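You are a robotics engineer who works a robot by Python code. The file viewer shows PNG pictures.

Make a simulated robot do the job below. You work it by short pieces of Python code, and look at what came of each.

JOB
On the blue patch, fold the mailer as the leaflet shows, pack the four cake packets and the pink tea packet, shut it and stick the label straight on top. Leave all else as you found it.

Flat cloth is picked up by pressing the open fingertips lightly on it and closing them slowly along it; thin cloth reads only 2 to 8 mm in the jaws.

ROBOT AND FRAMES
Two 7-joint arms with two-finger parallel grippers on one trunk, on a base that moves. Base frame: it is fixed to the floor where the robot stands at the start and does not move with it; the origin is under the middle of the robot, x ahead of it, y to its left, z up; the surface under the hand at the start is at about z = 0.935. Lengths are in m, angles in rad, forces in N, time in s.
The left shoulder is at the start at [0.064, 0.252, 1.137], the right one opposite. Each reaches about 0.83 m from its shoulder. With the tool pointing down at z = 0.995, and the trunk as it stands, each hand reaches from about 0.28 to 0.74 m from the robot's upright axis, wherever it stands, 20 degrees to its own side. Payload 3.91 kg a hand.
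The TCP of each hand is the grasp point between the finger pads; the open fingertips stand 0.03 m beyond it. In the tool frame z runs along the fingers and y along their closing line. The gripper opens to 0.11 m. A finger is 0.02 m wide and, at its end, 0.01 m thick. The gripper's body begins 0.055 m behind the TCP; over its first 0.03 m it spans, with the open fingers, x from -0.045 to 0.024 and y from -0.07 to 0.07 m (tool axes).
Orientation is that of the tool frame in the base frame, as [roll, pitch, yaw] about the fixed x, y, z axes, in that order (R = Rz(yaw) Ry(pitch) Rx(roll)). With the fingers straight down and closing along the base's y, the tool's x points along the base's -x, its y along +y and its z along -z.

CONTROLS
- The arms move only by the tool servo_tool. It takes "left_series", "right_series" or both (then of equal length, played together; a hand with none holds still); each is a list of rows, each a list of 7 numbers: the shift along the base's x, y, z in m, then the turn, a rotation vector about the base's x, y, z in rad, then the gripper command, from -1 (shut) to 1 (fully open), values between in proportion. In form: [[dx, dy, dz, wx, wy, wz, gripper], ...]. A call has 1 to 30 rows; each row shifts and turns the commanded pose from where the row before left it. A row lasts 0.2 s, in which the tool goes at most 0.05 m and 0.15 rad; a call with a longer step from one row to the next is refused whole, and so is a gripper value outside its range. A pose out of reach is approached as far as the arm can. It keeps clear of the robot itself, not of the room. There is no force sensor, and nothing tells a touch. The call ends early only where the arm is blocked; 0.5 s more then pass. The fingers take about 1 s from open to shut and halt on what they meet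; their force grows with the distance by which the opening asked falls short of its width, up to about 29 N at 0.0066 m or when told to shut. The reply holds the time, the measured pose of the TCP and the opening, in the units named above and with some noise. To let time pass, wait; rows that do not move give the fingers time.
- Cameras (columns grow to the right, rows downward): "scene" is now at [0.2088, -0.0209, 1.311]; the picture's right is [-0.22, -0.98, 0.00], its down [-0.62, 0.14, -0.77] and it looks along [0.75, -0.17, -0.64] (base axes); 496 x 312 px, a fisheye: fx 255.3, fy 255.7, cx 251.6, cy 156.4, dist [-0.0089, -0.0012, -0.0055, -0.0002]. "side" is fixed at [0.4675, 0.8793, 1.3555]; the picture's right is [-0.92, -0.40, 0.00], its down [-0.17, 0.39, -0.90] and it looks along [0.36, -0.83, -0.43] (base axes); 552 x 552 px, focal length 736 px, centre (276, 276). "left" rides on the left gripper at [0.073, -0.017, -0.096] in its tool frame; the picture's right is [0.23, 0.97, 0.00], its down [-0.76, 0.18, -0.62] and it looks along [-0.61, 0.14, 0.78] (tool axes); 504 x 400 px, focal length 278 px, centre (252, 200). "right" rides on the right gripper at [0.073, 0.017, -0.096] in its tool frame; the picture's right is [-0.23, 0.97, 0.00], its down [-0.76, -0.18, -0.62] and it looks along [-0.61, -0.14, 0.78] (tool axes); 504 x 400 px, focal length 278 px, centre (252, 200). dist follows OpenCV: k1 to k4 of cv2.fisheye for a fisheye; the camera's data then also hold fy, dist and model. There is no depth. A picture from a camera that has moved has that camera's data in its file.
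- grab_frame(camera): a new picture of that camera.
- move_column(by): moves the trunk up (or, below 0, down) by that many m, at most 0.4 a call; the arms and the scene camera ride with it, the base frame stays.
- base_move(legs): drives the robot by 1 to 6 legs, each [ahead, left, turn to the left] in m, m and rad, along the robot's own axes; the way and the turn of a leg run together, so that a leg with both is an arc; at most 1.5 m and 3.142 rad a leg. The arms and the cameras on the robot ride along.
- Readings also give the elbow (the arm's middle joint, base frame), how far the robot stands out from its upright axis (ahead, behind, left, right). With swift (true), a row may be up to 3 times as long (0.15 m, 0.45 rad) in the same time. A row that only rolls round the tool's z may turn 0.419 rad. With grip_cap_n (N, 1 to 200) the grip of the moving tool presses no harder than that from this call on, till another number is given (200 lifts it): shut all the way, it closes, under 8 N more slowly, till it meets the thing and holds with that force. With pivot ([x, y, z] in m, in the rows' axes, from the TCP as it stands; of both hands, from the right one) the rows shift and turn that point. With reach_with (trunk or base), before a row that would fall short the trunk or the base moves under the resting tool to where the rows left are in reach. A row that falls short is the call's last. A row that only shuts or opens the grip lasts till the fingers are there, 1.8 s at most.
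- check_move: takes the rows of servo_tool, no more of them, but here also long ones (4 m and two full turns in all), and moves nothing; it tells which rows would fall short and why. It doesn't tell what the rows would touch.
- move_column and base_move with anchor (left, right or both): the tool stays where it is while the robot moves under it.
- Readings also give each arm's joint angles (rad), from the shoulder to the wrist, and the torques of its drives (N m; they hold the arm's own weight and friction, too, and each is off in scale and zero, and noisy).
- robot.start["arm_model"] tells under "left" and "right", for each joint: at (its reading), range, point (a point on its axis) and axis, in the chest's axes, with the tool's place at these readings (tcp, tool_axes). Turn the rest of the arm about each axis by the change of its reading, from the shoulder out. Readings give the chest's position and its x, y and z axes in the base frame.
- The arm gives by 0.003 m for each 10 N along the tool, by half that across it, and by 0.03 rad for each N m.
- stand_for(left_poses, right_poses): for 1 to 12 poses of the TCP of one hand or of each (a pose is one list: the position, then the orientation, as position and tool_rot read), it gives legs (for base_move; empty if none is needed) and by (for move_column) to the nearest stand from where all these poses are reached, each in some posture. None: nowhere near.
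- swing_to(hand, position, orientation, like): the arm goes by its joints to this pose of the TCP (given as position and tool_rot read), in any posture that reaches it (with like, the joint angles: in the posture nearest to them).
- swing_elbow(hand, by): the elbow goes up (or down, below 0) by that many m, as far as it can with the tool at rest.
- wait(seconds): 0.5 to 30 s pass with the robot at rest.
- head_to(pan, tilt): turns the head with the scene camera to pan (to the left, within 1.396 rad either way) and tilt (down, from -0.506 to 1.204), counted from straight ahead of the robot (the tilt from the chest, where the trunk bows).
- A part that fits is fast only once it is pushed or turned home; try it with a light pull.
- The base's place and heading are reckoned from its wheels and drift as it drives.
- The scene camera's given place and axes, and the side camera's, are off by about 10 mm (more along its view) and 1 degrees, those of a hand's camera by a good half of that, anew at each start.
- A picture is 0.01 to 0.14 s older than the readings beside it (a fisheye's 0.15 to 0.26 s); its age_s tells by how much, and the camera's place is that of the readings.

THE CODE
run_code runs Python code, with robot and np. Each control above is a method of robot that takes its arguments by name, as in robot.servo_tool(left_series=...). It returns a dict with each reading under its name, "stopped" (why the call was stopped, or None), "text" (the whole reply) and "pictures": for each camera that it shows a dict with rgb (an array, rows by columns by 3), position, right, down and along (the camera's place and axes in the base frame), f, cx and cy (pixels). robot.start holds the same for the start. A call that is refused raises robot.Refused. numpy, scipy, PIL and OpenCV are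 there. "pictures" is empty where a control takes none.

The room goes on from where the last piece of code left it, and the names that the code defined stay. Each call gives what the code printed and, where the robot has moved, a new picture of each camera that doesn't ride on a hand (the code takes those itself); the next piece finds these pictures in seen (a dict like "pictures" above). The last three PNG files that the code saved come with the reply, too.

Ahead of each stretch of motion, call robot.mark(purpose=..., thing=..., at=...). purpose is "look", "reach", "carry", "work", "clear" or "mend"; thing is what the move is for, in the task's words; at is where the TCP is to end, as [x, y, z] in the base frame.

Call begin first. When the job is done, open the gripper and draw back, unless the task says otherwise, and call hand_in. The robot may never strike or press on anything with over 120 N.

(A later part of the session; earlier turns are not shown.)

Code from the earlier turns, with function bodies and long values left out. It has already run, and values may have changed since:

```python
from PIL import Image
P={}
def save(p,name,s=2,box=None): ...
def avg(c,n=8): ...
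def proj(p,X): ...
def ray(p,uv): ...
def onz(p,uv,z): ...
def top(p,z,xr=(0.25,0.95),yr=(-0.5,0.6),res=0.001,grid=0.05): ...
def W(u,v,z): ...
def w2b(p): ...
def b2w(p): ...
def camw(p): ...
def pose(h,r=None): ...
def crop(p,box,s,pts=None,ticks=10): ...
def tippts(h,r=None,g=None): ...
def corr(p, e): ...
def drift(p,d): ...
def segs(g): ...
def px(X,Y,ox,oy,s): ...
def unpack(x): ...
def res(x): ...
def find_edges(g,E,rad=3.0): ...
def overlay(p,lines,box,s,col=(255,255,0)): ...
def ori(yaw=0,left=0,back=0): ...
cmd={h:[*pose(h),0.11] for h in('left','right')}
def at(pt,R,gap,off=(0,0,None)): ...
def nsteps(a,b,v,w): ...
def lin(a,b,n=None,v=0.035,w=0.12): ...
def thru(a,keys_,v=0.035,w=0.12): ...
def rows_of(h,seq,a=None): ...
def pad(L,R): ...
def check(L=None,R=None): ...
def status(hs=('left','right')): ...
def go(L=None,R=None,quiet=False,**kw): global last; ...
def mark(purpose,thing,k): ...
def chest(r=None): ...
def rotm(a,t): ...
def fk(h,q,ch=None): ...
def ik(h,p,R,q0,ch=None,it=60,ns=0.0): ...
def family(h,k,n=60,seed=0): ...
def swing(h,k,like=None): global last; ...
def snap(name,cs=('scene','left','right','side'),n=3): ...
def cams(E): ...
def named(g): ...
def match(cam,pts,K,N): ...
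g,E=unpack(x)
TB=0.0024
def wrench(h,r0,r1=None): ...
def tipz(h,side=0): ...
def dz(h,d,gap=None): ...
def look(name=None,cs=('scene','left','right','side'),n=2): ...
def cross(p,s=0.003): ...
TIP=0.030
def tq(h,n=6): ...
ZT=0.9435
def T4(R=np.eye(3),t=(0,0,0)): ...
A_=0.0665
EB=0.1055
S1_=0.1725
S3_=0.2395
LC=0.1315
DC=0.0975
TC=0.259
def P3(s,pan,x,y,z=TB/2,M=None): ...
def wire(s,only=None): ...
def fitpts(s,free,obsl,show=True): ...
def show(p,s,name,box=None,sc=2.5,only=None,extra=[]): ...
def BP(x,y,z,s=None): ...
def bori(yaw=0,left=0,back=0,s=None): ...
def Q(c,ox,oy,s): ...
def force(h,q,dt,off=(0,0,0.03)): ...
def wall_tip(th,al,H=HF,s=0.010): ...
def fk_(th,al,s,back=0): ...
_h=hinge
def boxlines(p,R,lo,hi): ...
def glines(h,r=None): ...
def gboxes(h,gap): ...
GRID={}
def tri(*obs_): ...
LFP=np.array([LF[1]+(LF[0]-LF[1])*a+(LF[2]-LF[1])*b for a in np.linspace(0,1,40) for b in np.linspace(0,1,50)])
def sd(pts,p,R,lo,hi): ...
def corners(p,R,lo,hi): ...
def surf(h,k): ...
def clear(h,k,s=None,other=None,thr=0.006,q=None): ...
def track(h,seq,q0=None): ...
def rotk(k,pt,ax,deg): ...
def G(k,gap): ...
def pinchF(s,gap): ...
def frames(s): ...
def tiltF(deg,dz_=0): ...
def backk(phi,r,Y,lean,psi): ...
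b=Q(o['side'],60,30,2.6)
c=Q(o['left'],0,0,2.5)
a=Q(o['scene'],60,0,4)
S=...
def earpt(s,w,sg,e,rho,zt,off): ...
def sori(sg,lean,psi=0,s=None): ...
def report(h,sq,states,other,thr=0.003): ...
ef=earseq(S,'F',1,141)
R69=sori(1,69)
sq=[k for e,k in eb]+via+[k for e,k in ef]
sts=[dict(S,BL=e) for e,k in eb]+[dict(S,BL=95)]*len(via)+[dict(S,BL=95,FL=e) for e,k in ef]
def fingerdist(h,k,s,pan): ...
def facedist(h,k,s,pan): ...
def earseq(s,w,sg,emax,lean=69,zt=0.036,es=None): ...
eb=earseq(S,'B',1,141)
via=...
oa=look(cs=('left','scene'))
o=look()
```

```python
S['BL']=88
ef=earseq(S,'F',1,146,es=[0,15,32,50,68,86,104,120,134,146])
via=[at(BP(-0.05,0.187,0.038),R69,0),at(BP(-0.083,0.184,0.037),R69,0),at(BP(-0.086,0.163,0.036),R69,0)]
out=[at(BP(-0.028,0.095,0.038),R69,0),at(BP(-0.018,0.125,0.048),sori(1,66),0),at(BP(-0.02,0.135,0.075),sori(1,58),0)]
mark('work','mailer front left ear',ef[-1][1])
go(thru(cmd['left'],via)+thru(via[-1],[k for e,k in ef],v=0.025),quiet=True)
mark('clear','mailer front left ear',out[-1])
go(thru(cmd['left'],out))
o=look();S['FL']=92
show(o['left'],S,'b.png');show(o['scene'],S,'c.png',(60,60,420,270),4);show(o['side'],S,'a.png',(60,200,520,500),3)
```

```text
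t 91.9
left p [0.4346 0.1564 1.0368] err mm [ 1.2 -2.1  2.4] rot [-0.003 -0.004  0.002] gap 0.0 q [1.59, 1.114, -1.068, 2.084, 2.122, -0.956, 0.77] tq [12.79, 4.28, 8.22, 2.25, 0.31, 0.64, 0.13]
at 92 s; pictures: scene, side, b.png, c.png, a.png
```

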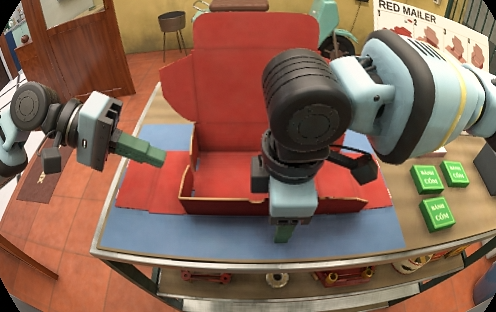

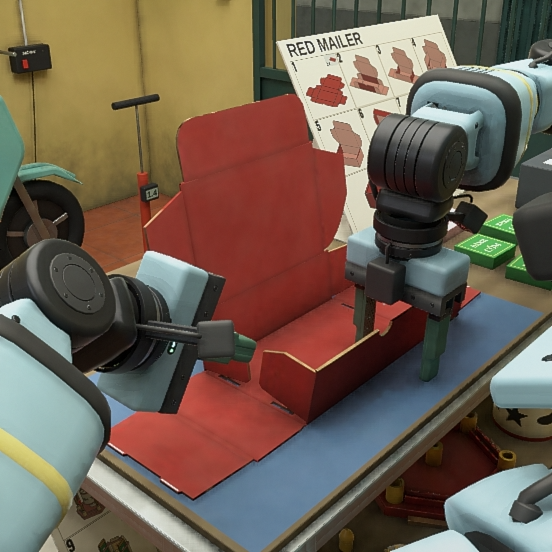

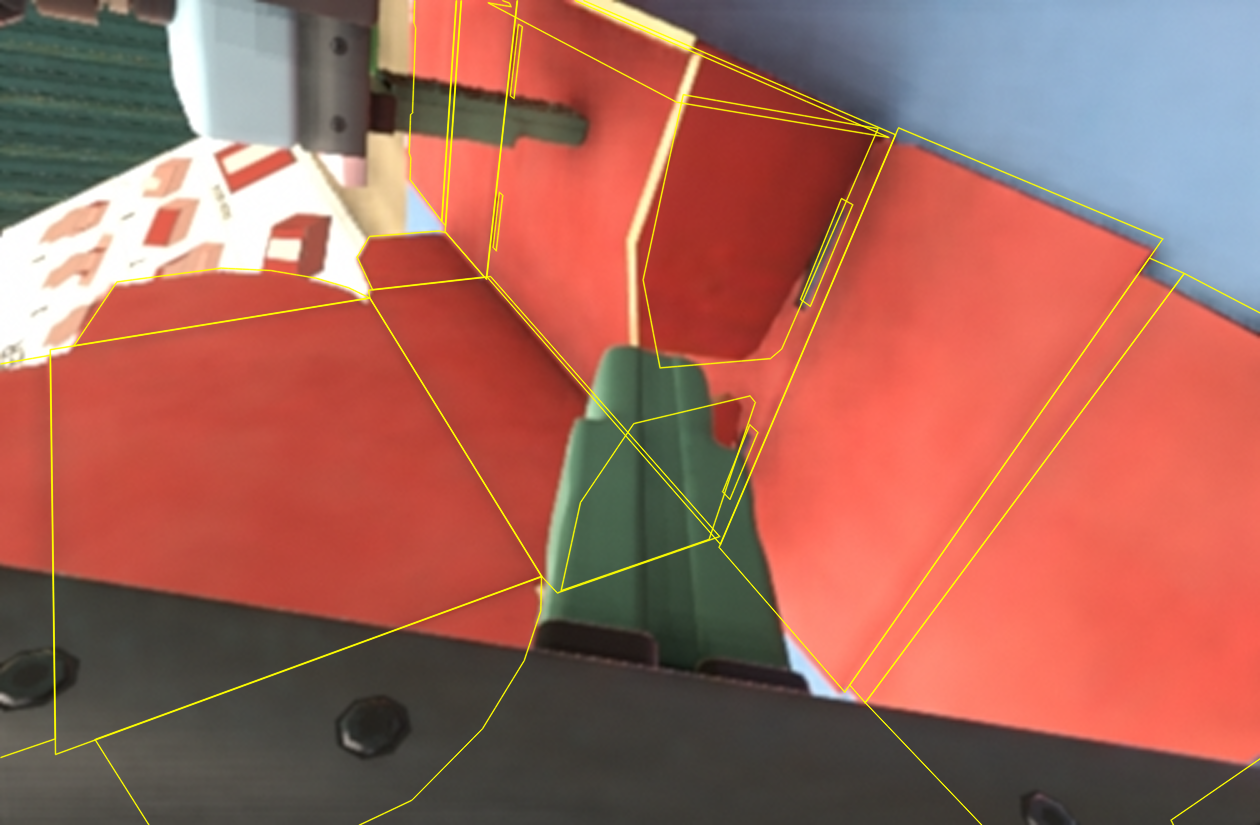

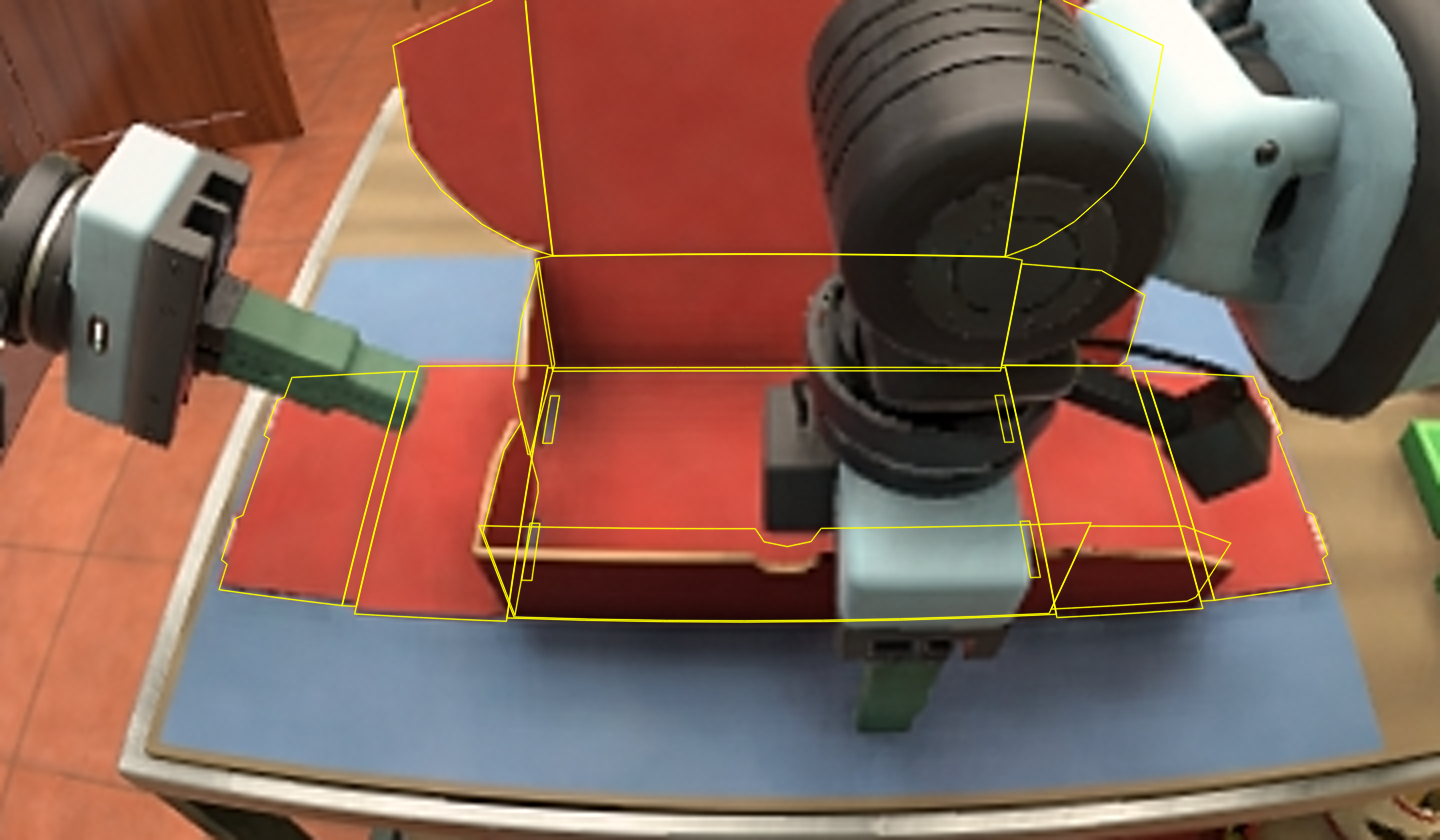

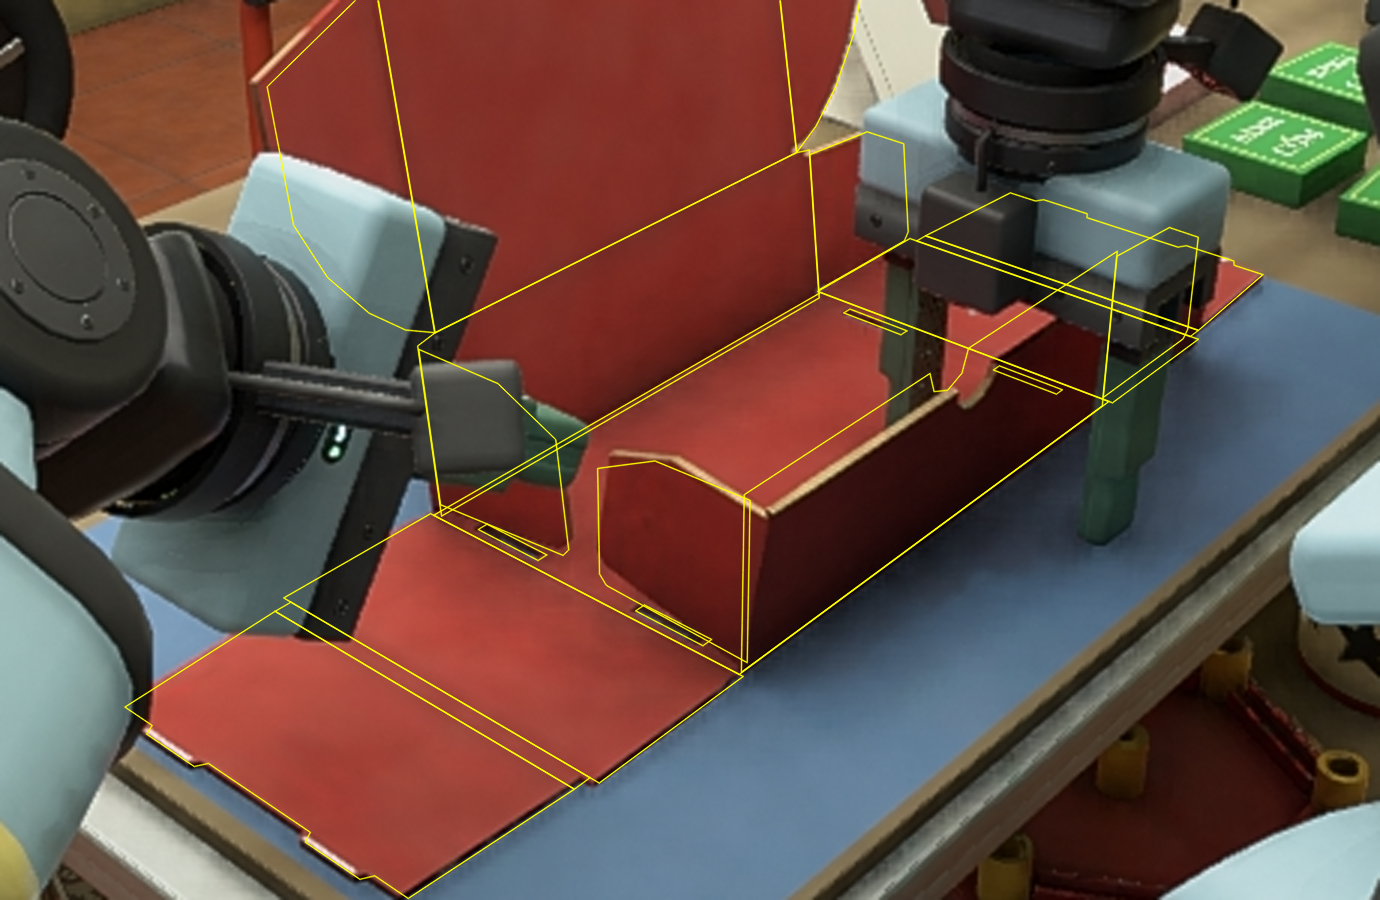

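```python
K=cams(E)
K['R0']=drift(corr(camw(P['right']),E['r']),E['d'])
r1=lambda X,Y:(K['R1'],px(X,Y,0,0,2.5));c1=lambda X,Y:(K['C1'],px(X,Y,80,50,4));c0=lambda X,Y:(K['C0'],px(X,Y,0,0,3));s0=lambda X,Y:(K['S0'],px(X,Y,270,0,4));r0=lambda X,Y:(K['R0'],px(X,Y,0,0,2))
for n,oo in dict(c2a=[r1(482,33),c1(1369,567)],c2b=[r1(527,226),c1(1343,457)],c2c=[r1(381,257),c1(1429,458)],c2d=[r1(304,78),c1(1466,557)],
  c3a=[r1(241,151),c1(1505,536)],c3b=[r1(308,315),c1(1463,438)],c3c=[r1(171,336),c1(1529,444)],c3d=[r1(79,182),c1(1567,533)],
  ta=[r1(494,324),c1(1350,402),s0(687,936)],tb=[r1(537,426),c1(1322,340),s0(568,900)],tc=[r1(277,385),c1(1475,398),s0(820,860)],td=[c1(1440,343),s0(706,828)],
  c4a=[r1(812,545),c1(1080,205)],c4b=[r1(937,553),c1(980,189)],c4c=[r1(901,630),c1(988,137)],c4d=[r1(797,625),c1(1078,152)]).items():
    print(n,np.round(tri(*oo)-[0,0,ZT],4))
Image.fromarray(top(K['C1'],ZT+0.021,xr=(0.30,0.80),yr=(-0.55,-0.12),res=0.0005,grid=0.02)).save('a.png')
Image.fromarray(top(K['R1'],ZT+0.021,xr=(0.30,0.80),yr=(-0.55,-0.12),res=0.0005,grid=0.02)).save('b.png')
Image.fromarray(top(K['C0'],ZT+0.021,xr=(0.30,0.80),yr=(-0.75,-0.12),res=0.0005,grid=0.02)).save('c.png')
```

```text
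c2a [ 0.4219 -0.3132  0.0073]
c2b [ 0.4806 -0.3169  0.0174]
c2c [ 0.4768 -0.3725  0.0218]
c2d [ 0.4191 -0.3731  0.0154]
c3a [ 0.4316 -0.4075  0.0157]
c3b [ 0.492  -0.4108  0.0199]
c3c [ 0.4874 -0.4671  0.0206]
c3d [ 0.4294 -0.4667  0.0152]
ta [ 0.5161 -0.3411  0.0167]
tb [ 0.564  -0.341   0.0177]
tc [ 0.5193 -0.4401  0.0181]
td [ 0.569  -0.442   0.0165]
c4a [ 0.6722 -0.2246  0.0138]
c4b [ 0.6869 -0.1637  0.0149]
c4c [ 0.7438 -0.1816  0.0159]
c4d [ 0.727  -0.2384  0.0175]
at 92 s; pictures: a.png, b.png, c.png
```

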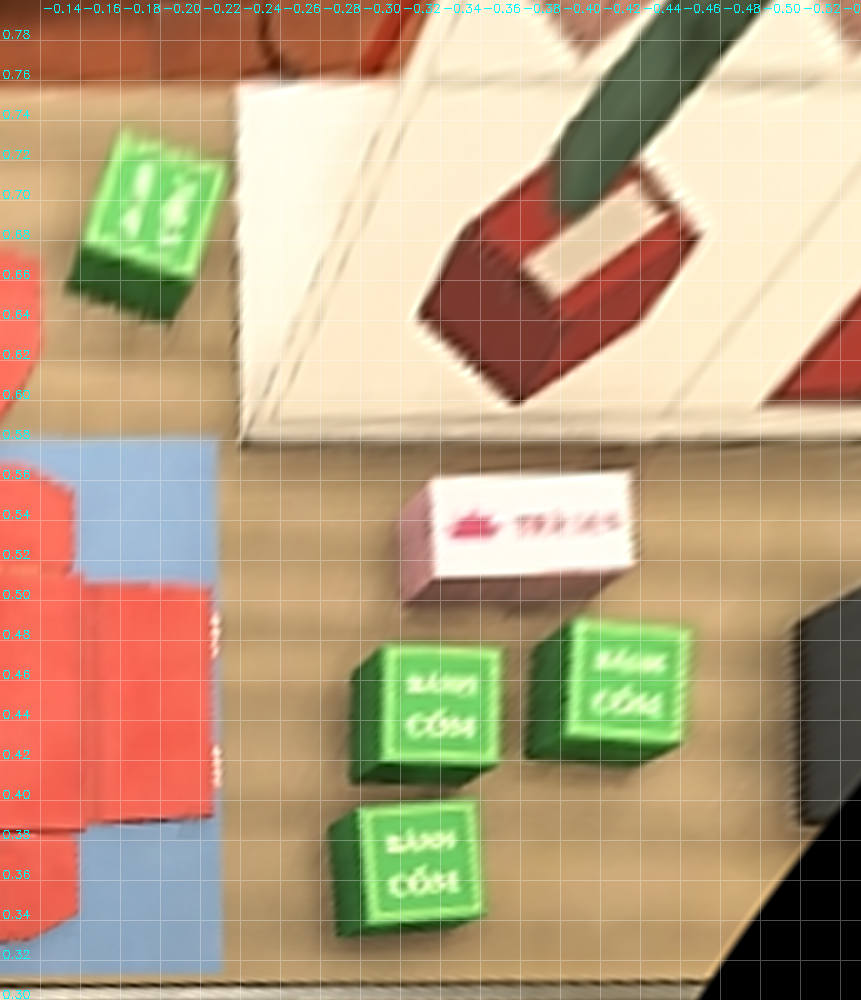

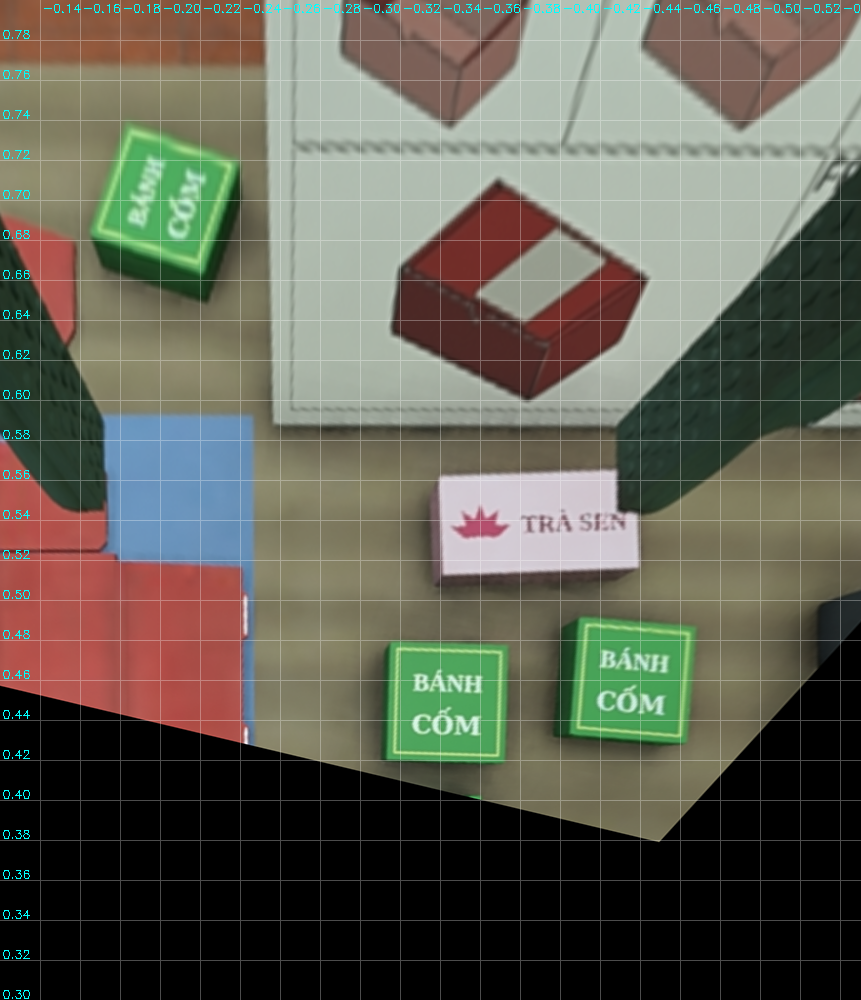

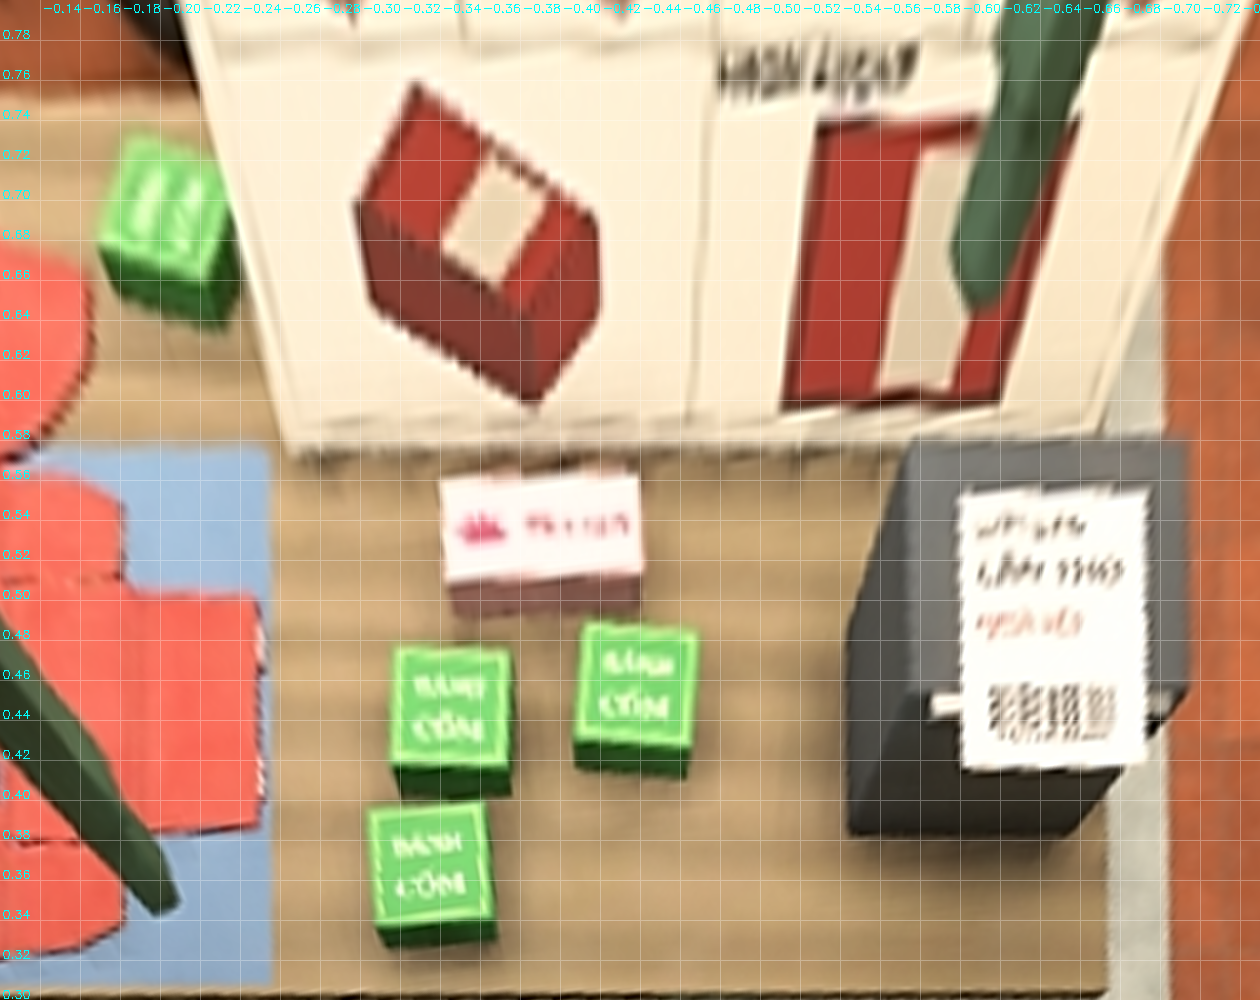

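```python
OBJ={'c1':[0.369,-0.333,5,.06,.06,.019],'c2':[0.449,-0.344,-1,.06,.06,.019],'c3':[0.460,-0.437,-5,.06,.06,.019],'c4':[0.704,-0.201,-15,.06,.06,.019],'tea':[0.540,-0.391,2,.05,.10,.021],'printer':[0.465,-0.61,0,.135,.135,.08]}
def objpts(v,z0=0):
    g_=np.stack(np.meshgrid(np.linspace(-.5,.5,12)*v[3],np.linspace(-.5,.5,12)*v[4],np.linspace(0.2,1,4)*v[5]),-1).reshape(-1,3)
    return g_@rotm(np.array([0,0,1.]),np.radians(v[2])).T+[v[0],v[1],ZT+z0+(v[6] if len(v)>6 else 0)]
def clear(h,k,s=None,other=None,thr=0.006,q=None):
    s=s or S;M=frames(s);res_=[];obsx={pan:(G_@M[pan].T)[:,:3] for pan,G_ in GRID.items()};obsx['leaflet']=LFP
    obsx.update({n:objpts(v) for n,v in OBJ.items()})
    if other is not None: obsx['hand']=surf('left' if h=='right' else 'right',other)
    for n,(lo,hi) in gboxes(h,k[2]).items():
        z=corners(k[0],k[1],lo,hi)[:,2].min()-ZT
        if z<thr: res_.append((n,'table',z))
        for pan,pts in obsx.items():
            d=sd(pts,k[0],k[1],lo,hi).min()-(TB/2 if pan in GRID else 0)
            if d<(thr if pan in GRID else 0.008 if pan in OBJ else 0.02): res_.append((n,pan,d))
    if q is not None:
        p,R,pts,J=fk(h,q);u=pts[5]-pts[3];u/=np.linalg.norm(u);fa=np.array([pts[5]-u*t for t in np.linspace(0.10,0.33,12)])
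        if fa[:,2].min()-0.058-ZT<0.02: res_.append(('forearm','table',fa[:,2].min()-0.058-ZT))
        for pan,pp in obsx.items():
            d=np.linalg.norm(pp[:,None]-fa[None],axis=2).min()-0.06
            if d<0.015: res_.append(('forearm',pan,d))
    return ' '.join('%s/%s:%.0f'%(a,b,d*1e3) for a,b,d in res_)
def report2(Ls,Rs,s,thr=0.003):
    Ls,Rs=pad(Ls,Rs)
    for i,(a,b,(qa,ea),(qb,eb_)) in enumerate(zip(Ls,Rs,track('left',Ls),track('right',Rs))):
        ca,cb=clear('left',a,s,b,thr,qa),clear('right',b,s,None,thr,qb)
        if ca or cb or ea>1e-3 or eb_>1e-3: print(i,'L',ca,'IK' if ea>1e-3 else '','| R',cb,'IK' if eb_>1e-3 else '')
    print(np.round(qa,2),np.round(qb,2))
S.update(F=82,FL=94,DL=3,cx=0.4575,cy=-0.0025)
RH=bori(-90)
Lab=at(BP(-0.072,0.052,0.080),RH,0.045);Ldn=at(BP(-0.0680,0.045,0.008),RH,0.035)
Rup=at(BP(-0.075,-0.045,0.082),bori(90),0.05)
Rv=at(BP(-0.098,-0.135,0.085),bori(45,left=-30),0.01)
Rst=at(BP(-0.097,-0.158,0.026),sori(-1,62),0.0)
Rs=thru(cmd['right'],[Rup+[4],Rv,Rst],w=0.14)
Lm=at(BP(-0.06,0.105,0.095),bori(-45,left=25),0.03)
Ls=thru(cmd['left'],[Lm,Lab],w=0.13);Ls+=lin(Lab,Ldn,4)
print(len(Ls),len(Rs));report2(Ls,Rs,S);check(Ls,Rs)
```

```text
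19 18
[ 1.99  0.37 -1.44  2.01  1.59 -1.69  0.09] [ 1.72  1.38 -1.48  2.24  2.38 -0.77  0.35]
CHECK: every row is in reach
at 92 s; pictures: scene, side
```

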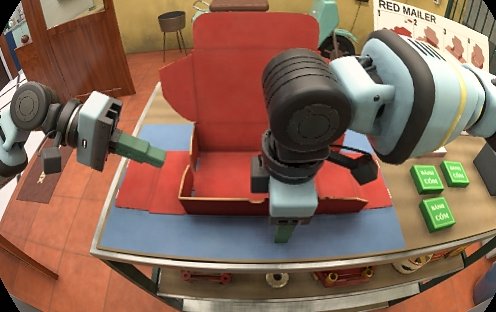

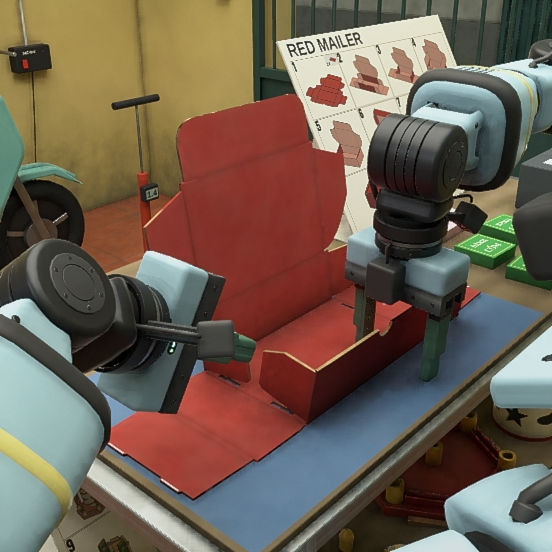

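```python
Ldn=at(BP(-0.0668,0.045,0.009),RH,0.03)
Ls=thru(cmd['left'],[Lm,Lab],w=0.13)+lin(Lab,Ldn,4)
Lp=G(Ldn,0.0);Lpress=[Lp[0]+[0,0,-0.006],RH,0.0]
mark('reach','mailer front wall (hold) and front right ear',Rst)
go(Ls+[Lp,Lp,Lpress],Rs,grip_cap_n=200)
o=look();S['F']=89
show(o['right'],S,'a.png');show(o['left'],S,'b.png');show(o['scene'],S,'c.png',(60,60,460,270),3.5)
```

```text
t 97.4
left p [0.3913 0.0404 0.9816] err mm [ 1.5 -0.8  5.1] rot [-0.003 -0.006  0.003] gap 0.0025 q [2.04, 0.379, -1.482, 2.019, 1.611, -1.649, 0.094] tq [12.83, 0.59, 4.73, 1.24, -0.19, 0.28, 0.11]
right p [ 0.3634 -0.1875  0.9855] err mm [-0.8  1.4  1.9] rot [-0.    -0.007 -0.003] gap 0.0001 q [1.702, 1.382, -1.447, 2.257, 2.37, -0.763, 0.37] tq [7.28, 2.83, 6.95, 0.37, 0.53, 0.44, 0.0]
at 97 s; pictures: scene, side, a.png, b.png, c.png
```

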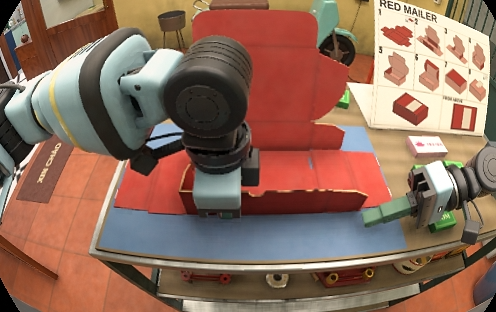

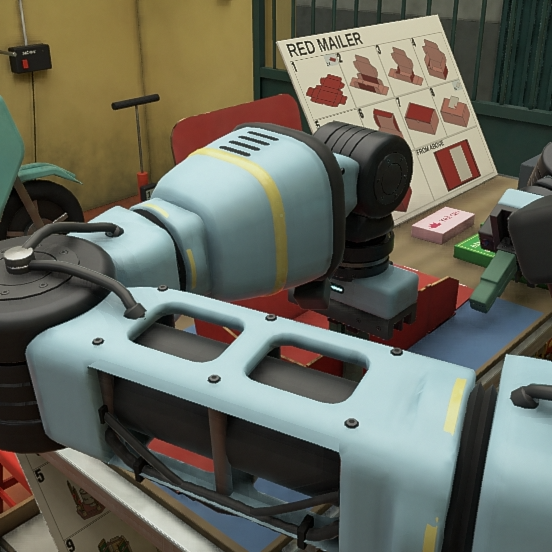

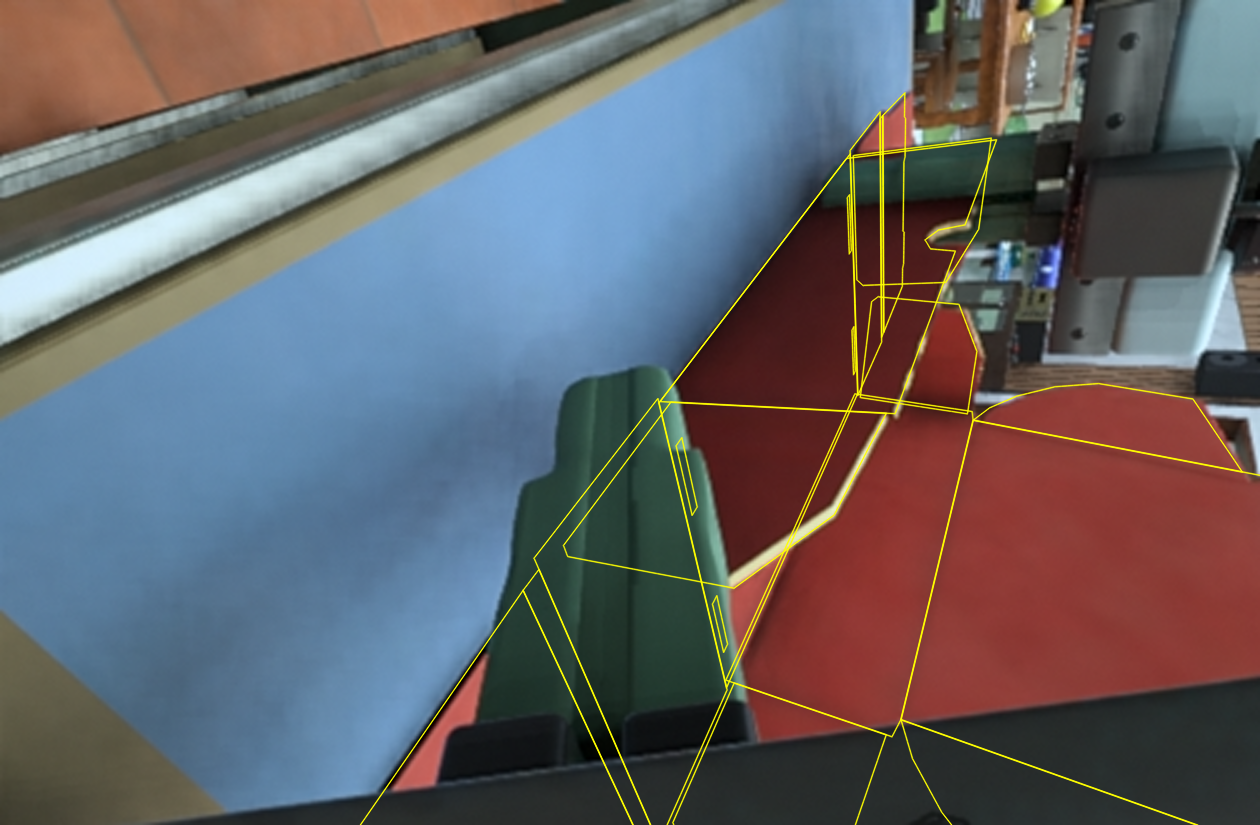

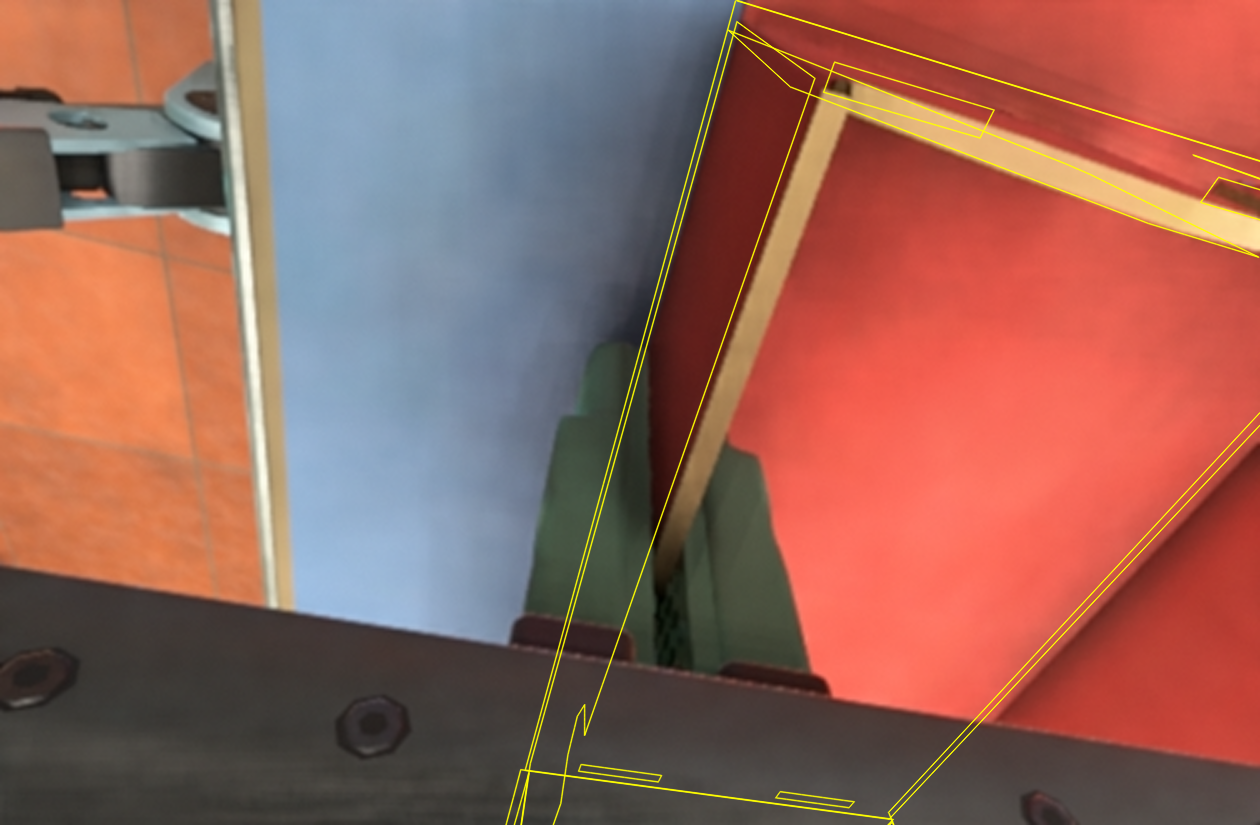

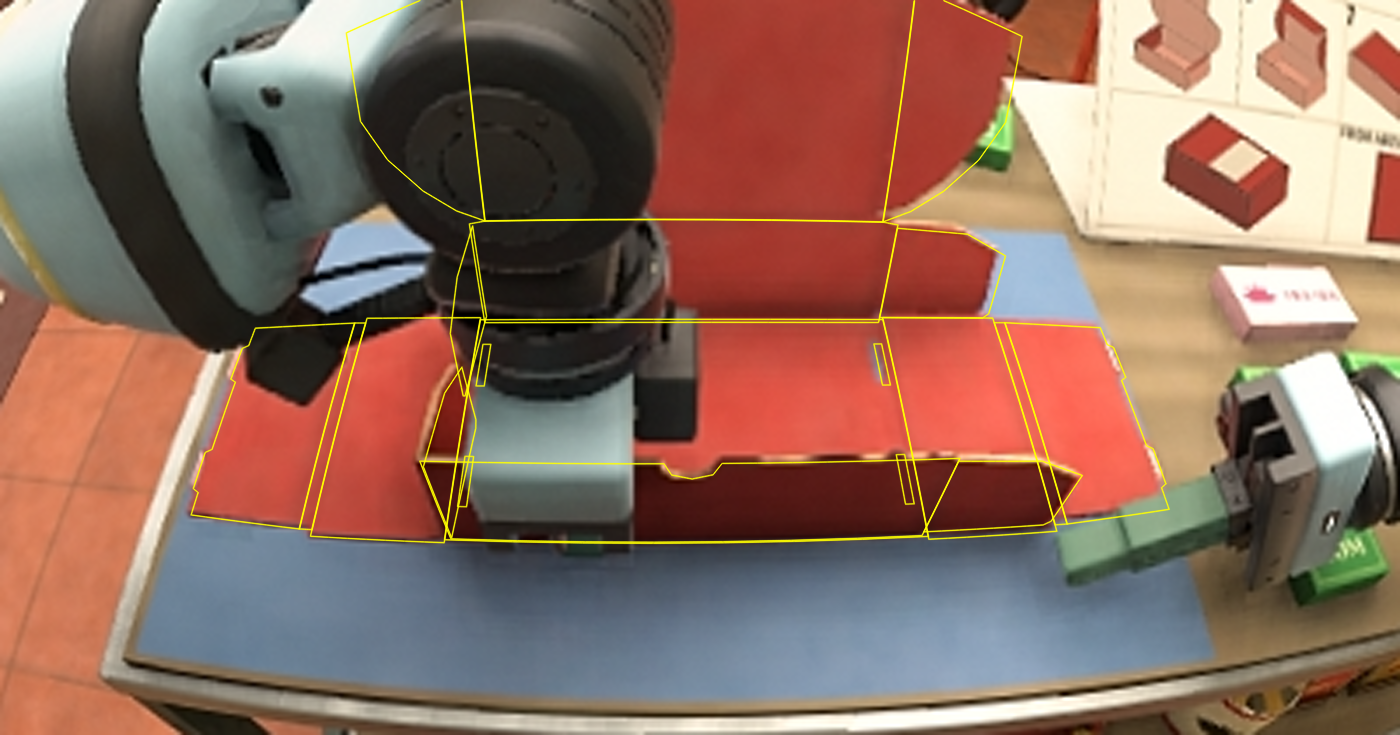

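```python
S.update(cx=0.458,cy=-0.0015,yaw=1.4,F=90,B=82.5)
def earseq(s,w,sg,emax,lean=69,zt=0.036,es=None,psis=(4,0,-8)):
    out=[];n=w+('L' if sg>0 else 'R');h='left' if sg>0 else 'right'
    for e in es or [0,15,32,50,68,86,104,120,134,emax]:
        psi=0 if w=='F' else np.interp(e,[0,60,140],psis);R=sori(sg,lean,psi,s)
        k=at(earpt(s,w,sg,e,0.044,zt,0.01),R,0.0);d=facedist(h,k,dict(s,**{n:e}),n)
        out.append((e,at(earpt(s,w,sg,e,0.044,zt,0.01-d),R,0.0)))
    return out
ef=earseq(S,'F',-1,143,lean=62,zt=0.025);eb=earseq(S,'B',-1,144,lean=62,zt=0.025,psis=(0,-2,-12))
R62=sori(-1,62)
via=[at(BP(-0.022,-0.105,0.026),R62,0),at(BP(0.005,-0.155,0.027),R62,0),at(BP(0.045,-0.186,0.027),R62,0),at(BP(0.083,-0.186,0.026),R62,0),at(BP(0.088,-0.165,0.025),R62,0)]
sq=[k for e,k in ef]+via+[k for e,k in eb]
sts=[dict(S,FR=e) for e,k in ef]+[dict(S,FR=92)]*len(via)+[dict(S,FR=92,BR=e) for e,k in eb]
report('right',sq,sts,cmd['left'],thr=0.002);check(None,thru(cmd['right'],sq))
```

```text
[-0.074 -0.151  0.025] [ 1.71  1.31 -1.45  2.19  2.36 -0.78  0.39]  f+/FR:0 f-/FR:0
[-0.063 -0.153  0.025] [ 1.72  1.28 -1.44  2.15  2.37 -0.79  0.38]  f+/FR:-0 f-/FR:1
[-0.049 -0.15   0.025] [ 1.72  1.25 -1.44  2.1   2.37 -0.81  0.38]  f+/FR:0
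[-0.036 -0.142  0.025] [ 1.73  1.2  -1.44  2.06  2.37 -0.81  0.39]  f+/FR:0
[-0.026 -0.13   0.025] [ 1.74  1.15 -1.44  2.03  2.35 -0.8   0.42]  f+/FR:-0
[-0.02  -0.114  0.025] [ 1.76  1.1  -1.46  2.02  2.32 -0.77  0.46]  f+/FR:-1
[-0.02  -0.102  0.025] [ 1.77  1.08 -1.47  2.03  2.3  -0.75  0.49]  f+/FR:-0
[-0.022 -0.092  0.025] [ 1.77  1.06 -1.48  2.04  2.27 -0.72  0.52]  f+/FR:-1
[-0.026 -0.083  0.025] [ 1.78  1.04 -1.49  2.06  2.25 -0.7   0.55]  f+/FR:1
[-0.029 -0.078  0.025] [ 1.79  1.04 -1.5   2.07  2.23 -0.68  0.57]  f+/FR:0
[-0.019 -0.106  0.026] [ 1.76  1.08 -1.46  2.02  2.3  -0.76  0.48]  f+/FR:-4 f-/FR:1
[ 0.009 -0.155  0.027] [ 1.74  1.12 -1.41  1.88  2.41 -0.91  0.33]  
[ 0.05  -0.185  0.027] [ 1.75  1.07 -1.39  1.67  2.46 -1.04  0.24]  
[ 0.088 -0.184  0.026] [ 1.77  0.96 -1.38  1.5   2.47 -1.11  0.21]  
[ 0.092 -0.163  0.025] [ 1.77  0.92 -1.39  1.5   2.45 -1.08  0.24]  
[ 0.086 -0.147  0.025] [ 1.77  0.92 -1.4   1.55  2.43 -1.03  0.27]  f+/BR:-1 f-/BR:0
[ 0.074 -0.149  0.025] [ 1.77  0.96 -1.4   1.61  2.43 -1.    0.29]  f+/BR:0 f-/BR:2
[ 0.06  -0.148  0.025] [ 1.76  0.99 -1.41  1.68  2.42 -0.96  0.31]  f+/BR:0
[ 0.046 -0.141  0.025] [ 1.76  1.02 -1.42  1.76  2.4  -0.91  0.35]  f+/BR:-0
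[ 0.036 -0.129  0.025] [ 1.77  1.03 -1.43  1.83  2.36 -0.84  0.41]  f+/BR:0
[ 0.029 -0.114  0.025] [ 1.78  1.04 -1.46  1.9   2.31 -0.75  0.49]  f+/BR:-0
[ 0.029 -0.1    0.025] [ 1.8   1.02 -1.49  1.94  2.25 -0.67  0.58]  f+/BR:-1
[ 0.03  -0.09   0.025] [ 1.82  1.01 -1.53  1.96  2.2  -0.61  0.66]  f+/BR:-1
[ 0.034 -0.081  0.025] [ 1.85  0.99 -1.55  1.97  2.15 -0.56  0.73]  f+/BR:-0
[ 0.038 -0.075  0.025] [ 1.86  0.97 -1.57  1.97  2.12 -0.54  0.76]  f+/BR:1
CHECK: every row is in reach
at 97 s; pictures: scene, side
```

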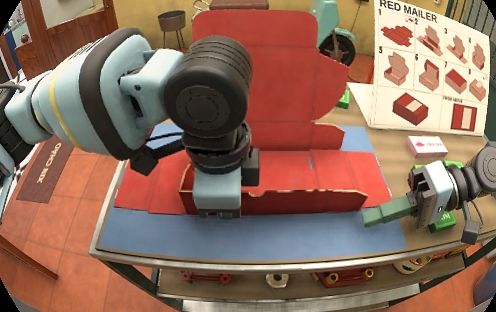

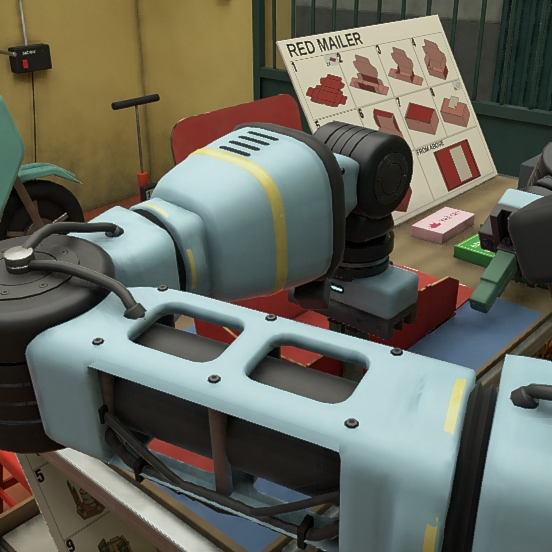

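```python
via[0]=at(BP(-0.022,-0.112,0.026),R62,0)
mark('work','mailer front right ear',ef[-1][1])
go(None,thru(cmd['right'],[k for e,k in ef],v=0.025),quiet=True)
mark('work','mailer back right ear',eb[-1][1])
go(None,thru(cmd['right'],via)+thru(via[-1],[k for e,k in eb],v=0.025),quiet=True)
out=[at(BP(0.026,-0.112,0.026),sori(-1,61,-8),0),at(BP(0.0,-0.262,0.027),sori(-1,54),0)]
sq=thru(cmd['right'],out,v=0.04);print(clear('right',out[-1],dict(S,FR=92,BR=92)))
mark('reach','mailer right side wall',out[-1])
go(None,sq)
S.update(FR=92,BR=92)
o=look()
show(o['right'],S,'a.png');show(o['scene'],S,'c.png',(160,60,460,240),5)
```

```text
t 105.3
right p [ 0.464  -0.2864  0.9889] err mm [-1.   1.3  0.8] rot [ 0.002  0.001 -0.001] gap 0.0001 q [1.822, 1.279, -1.443, 1.78, 2.407, -1.154, 0.243] tq [11.62, 2.78, 8.28, -0.48, 0.62, 0.16, 0.1]
at 105 s; pictures: scene, side, a.png, c.png
```

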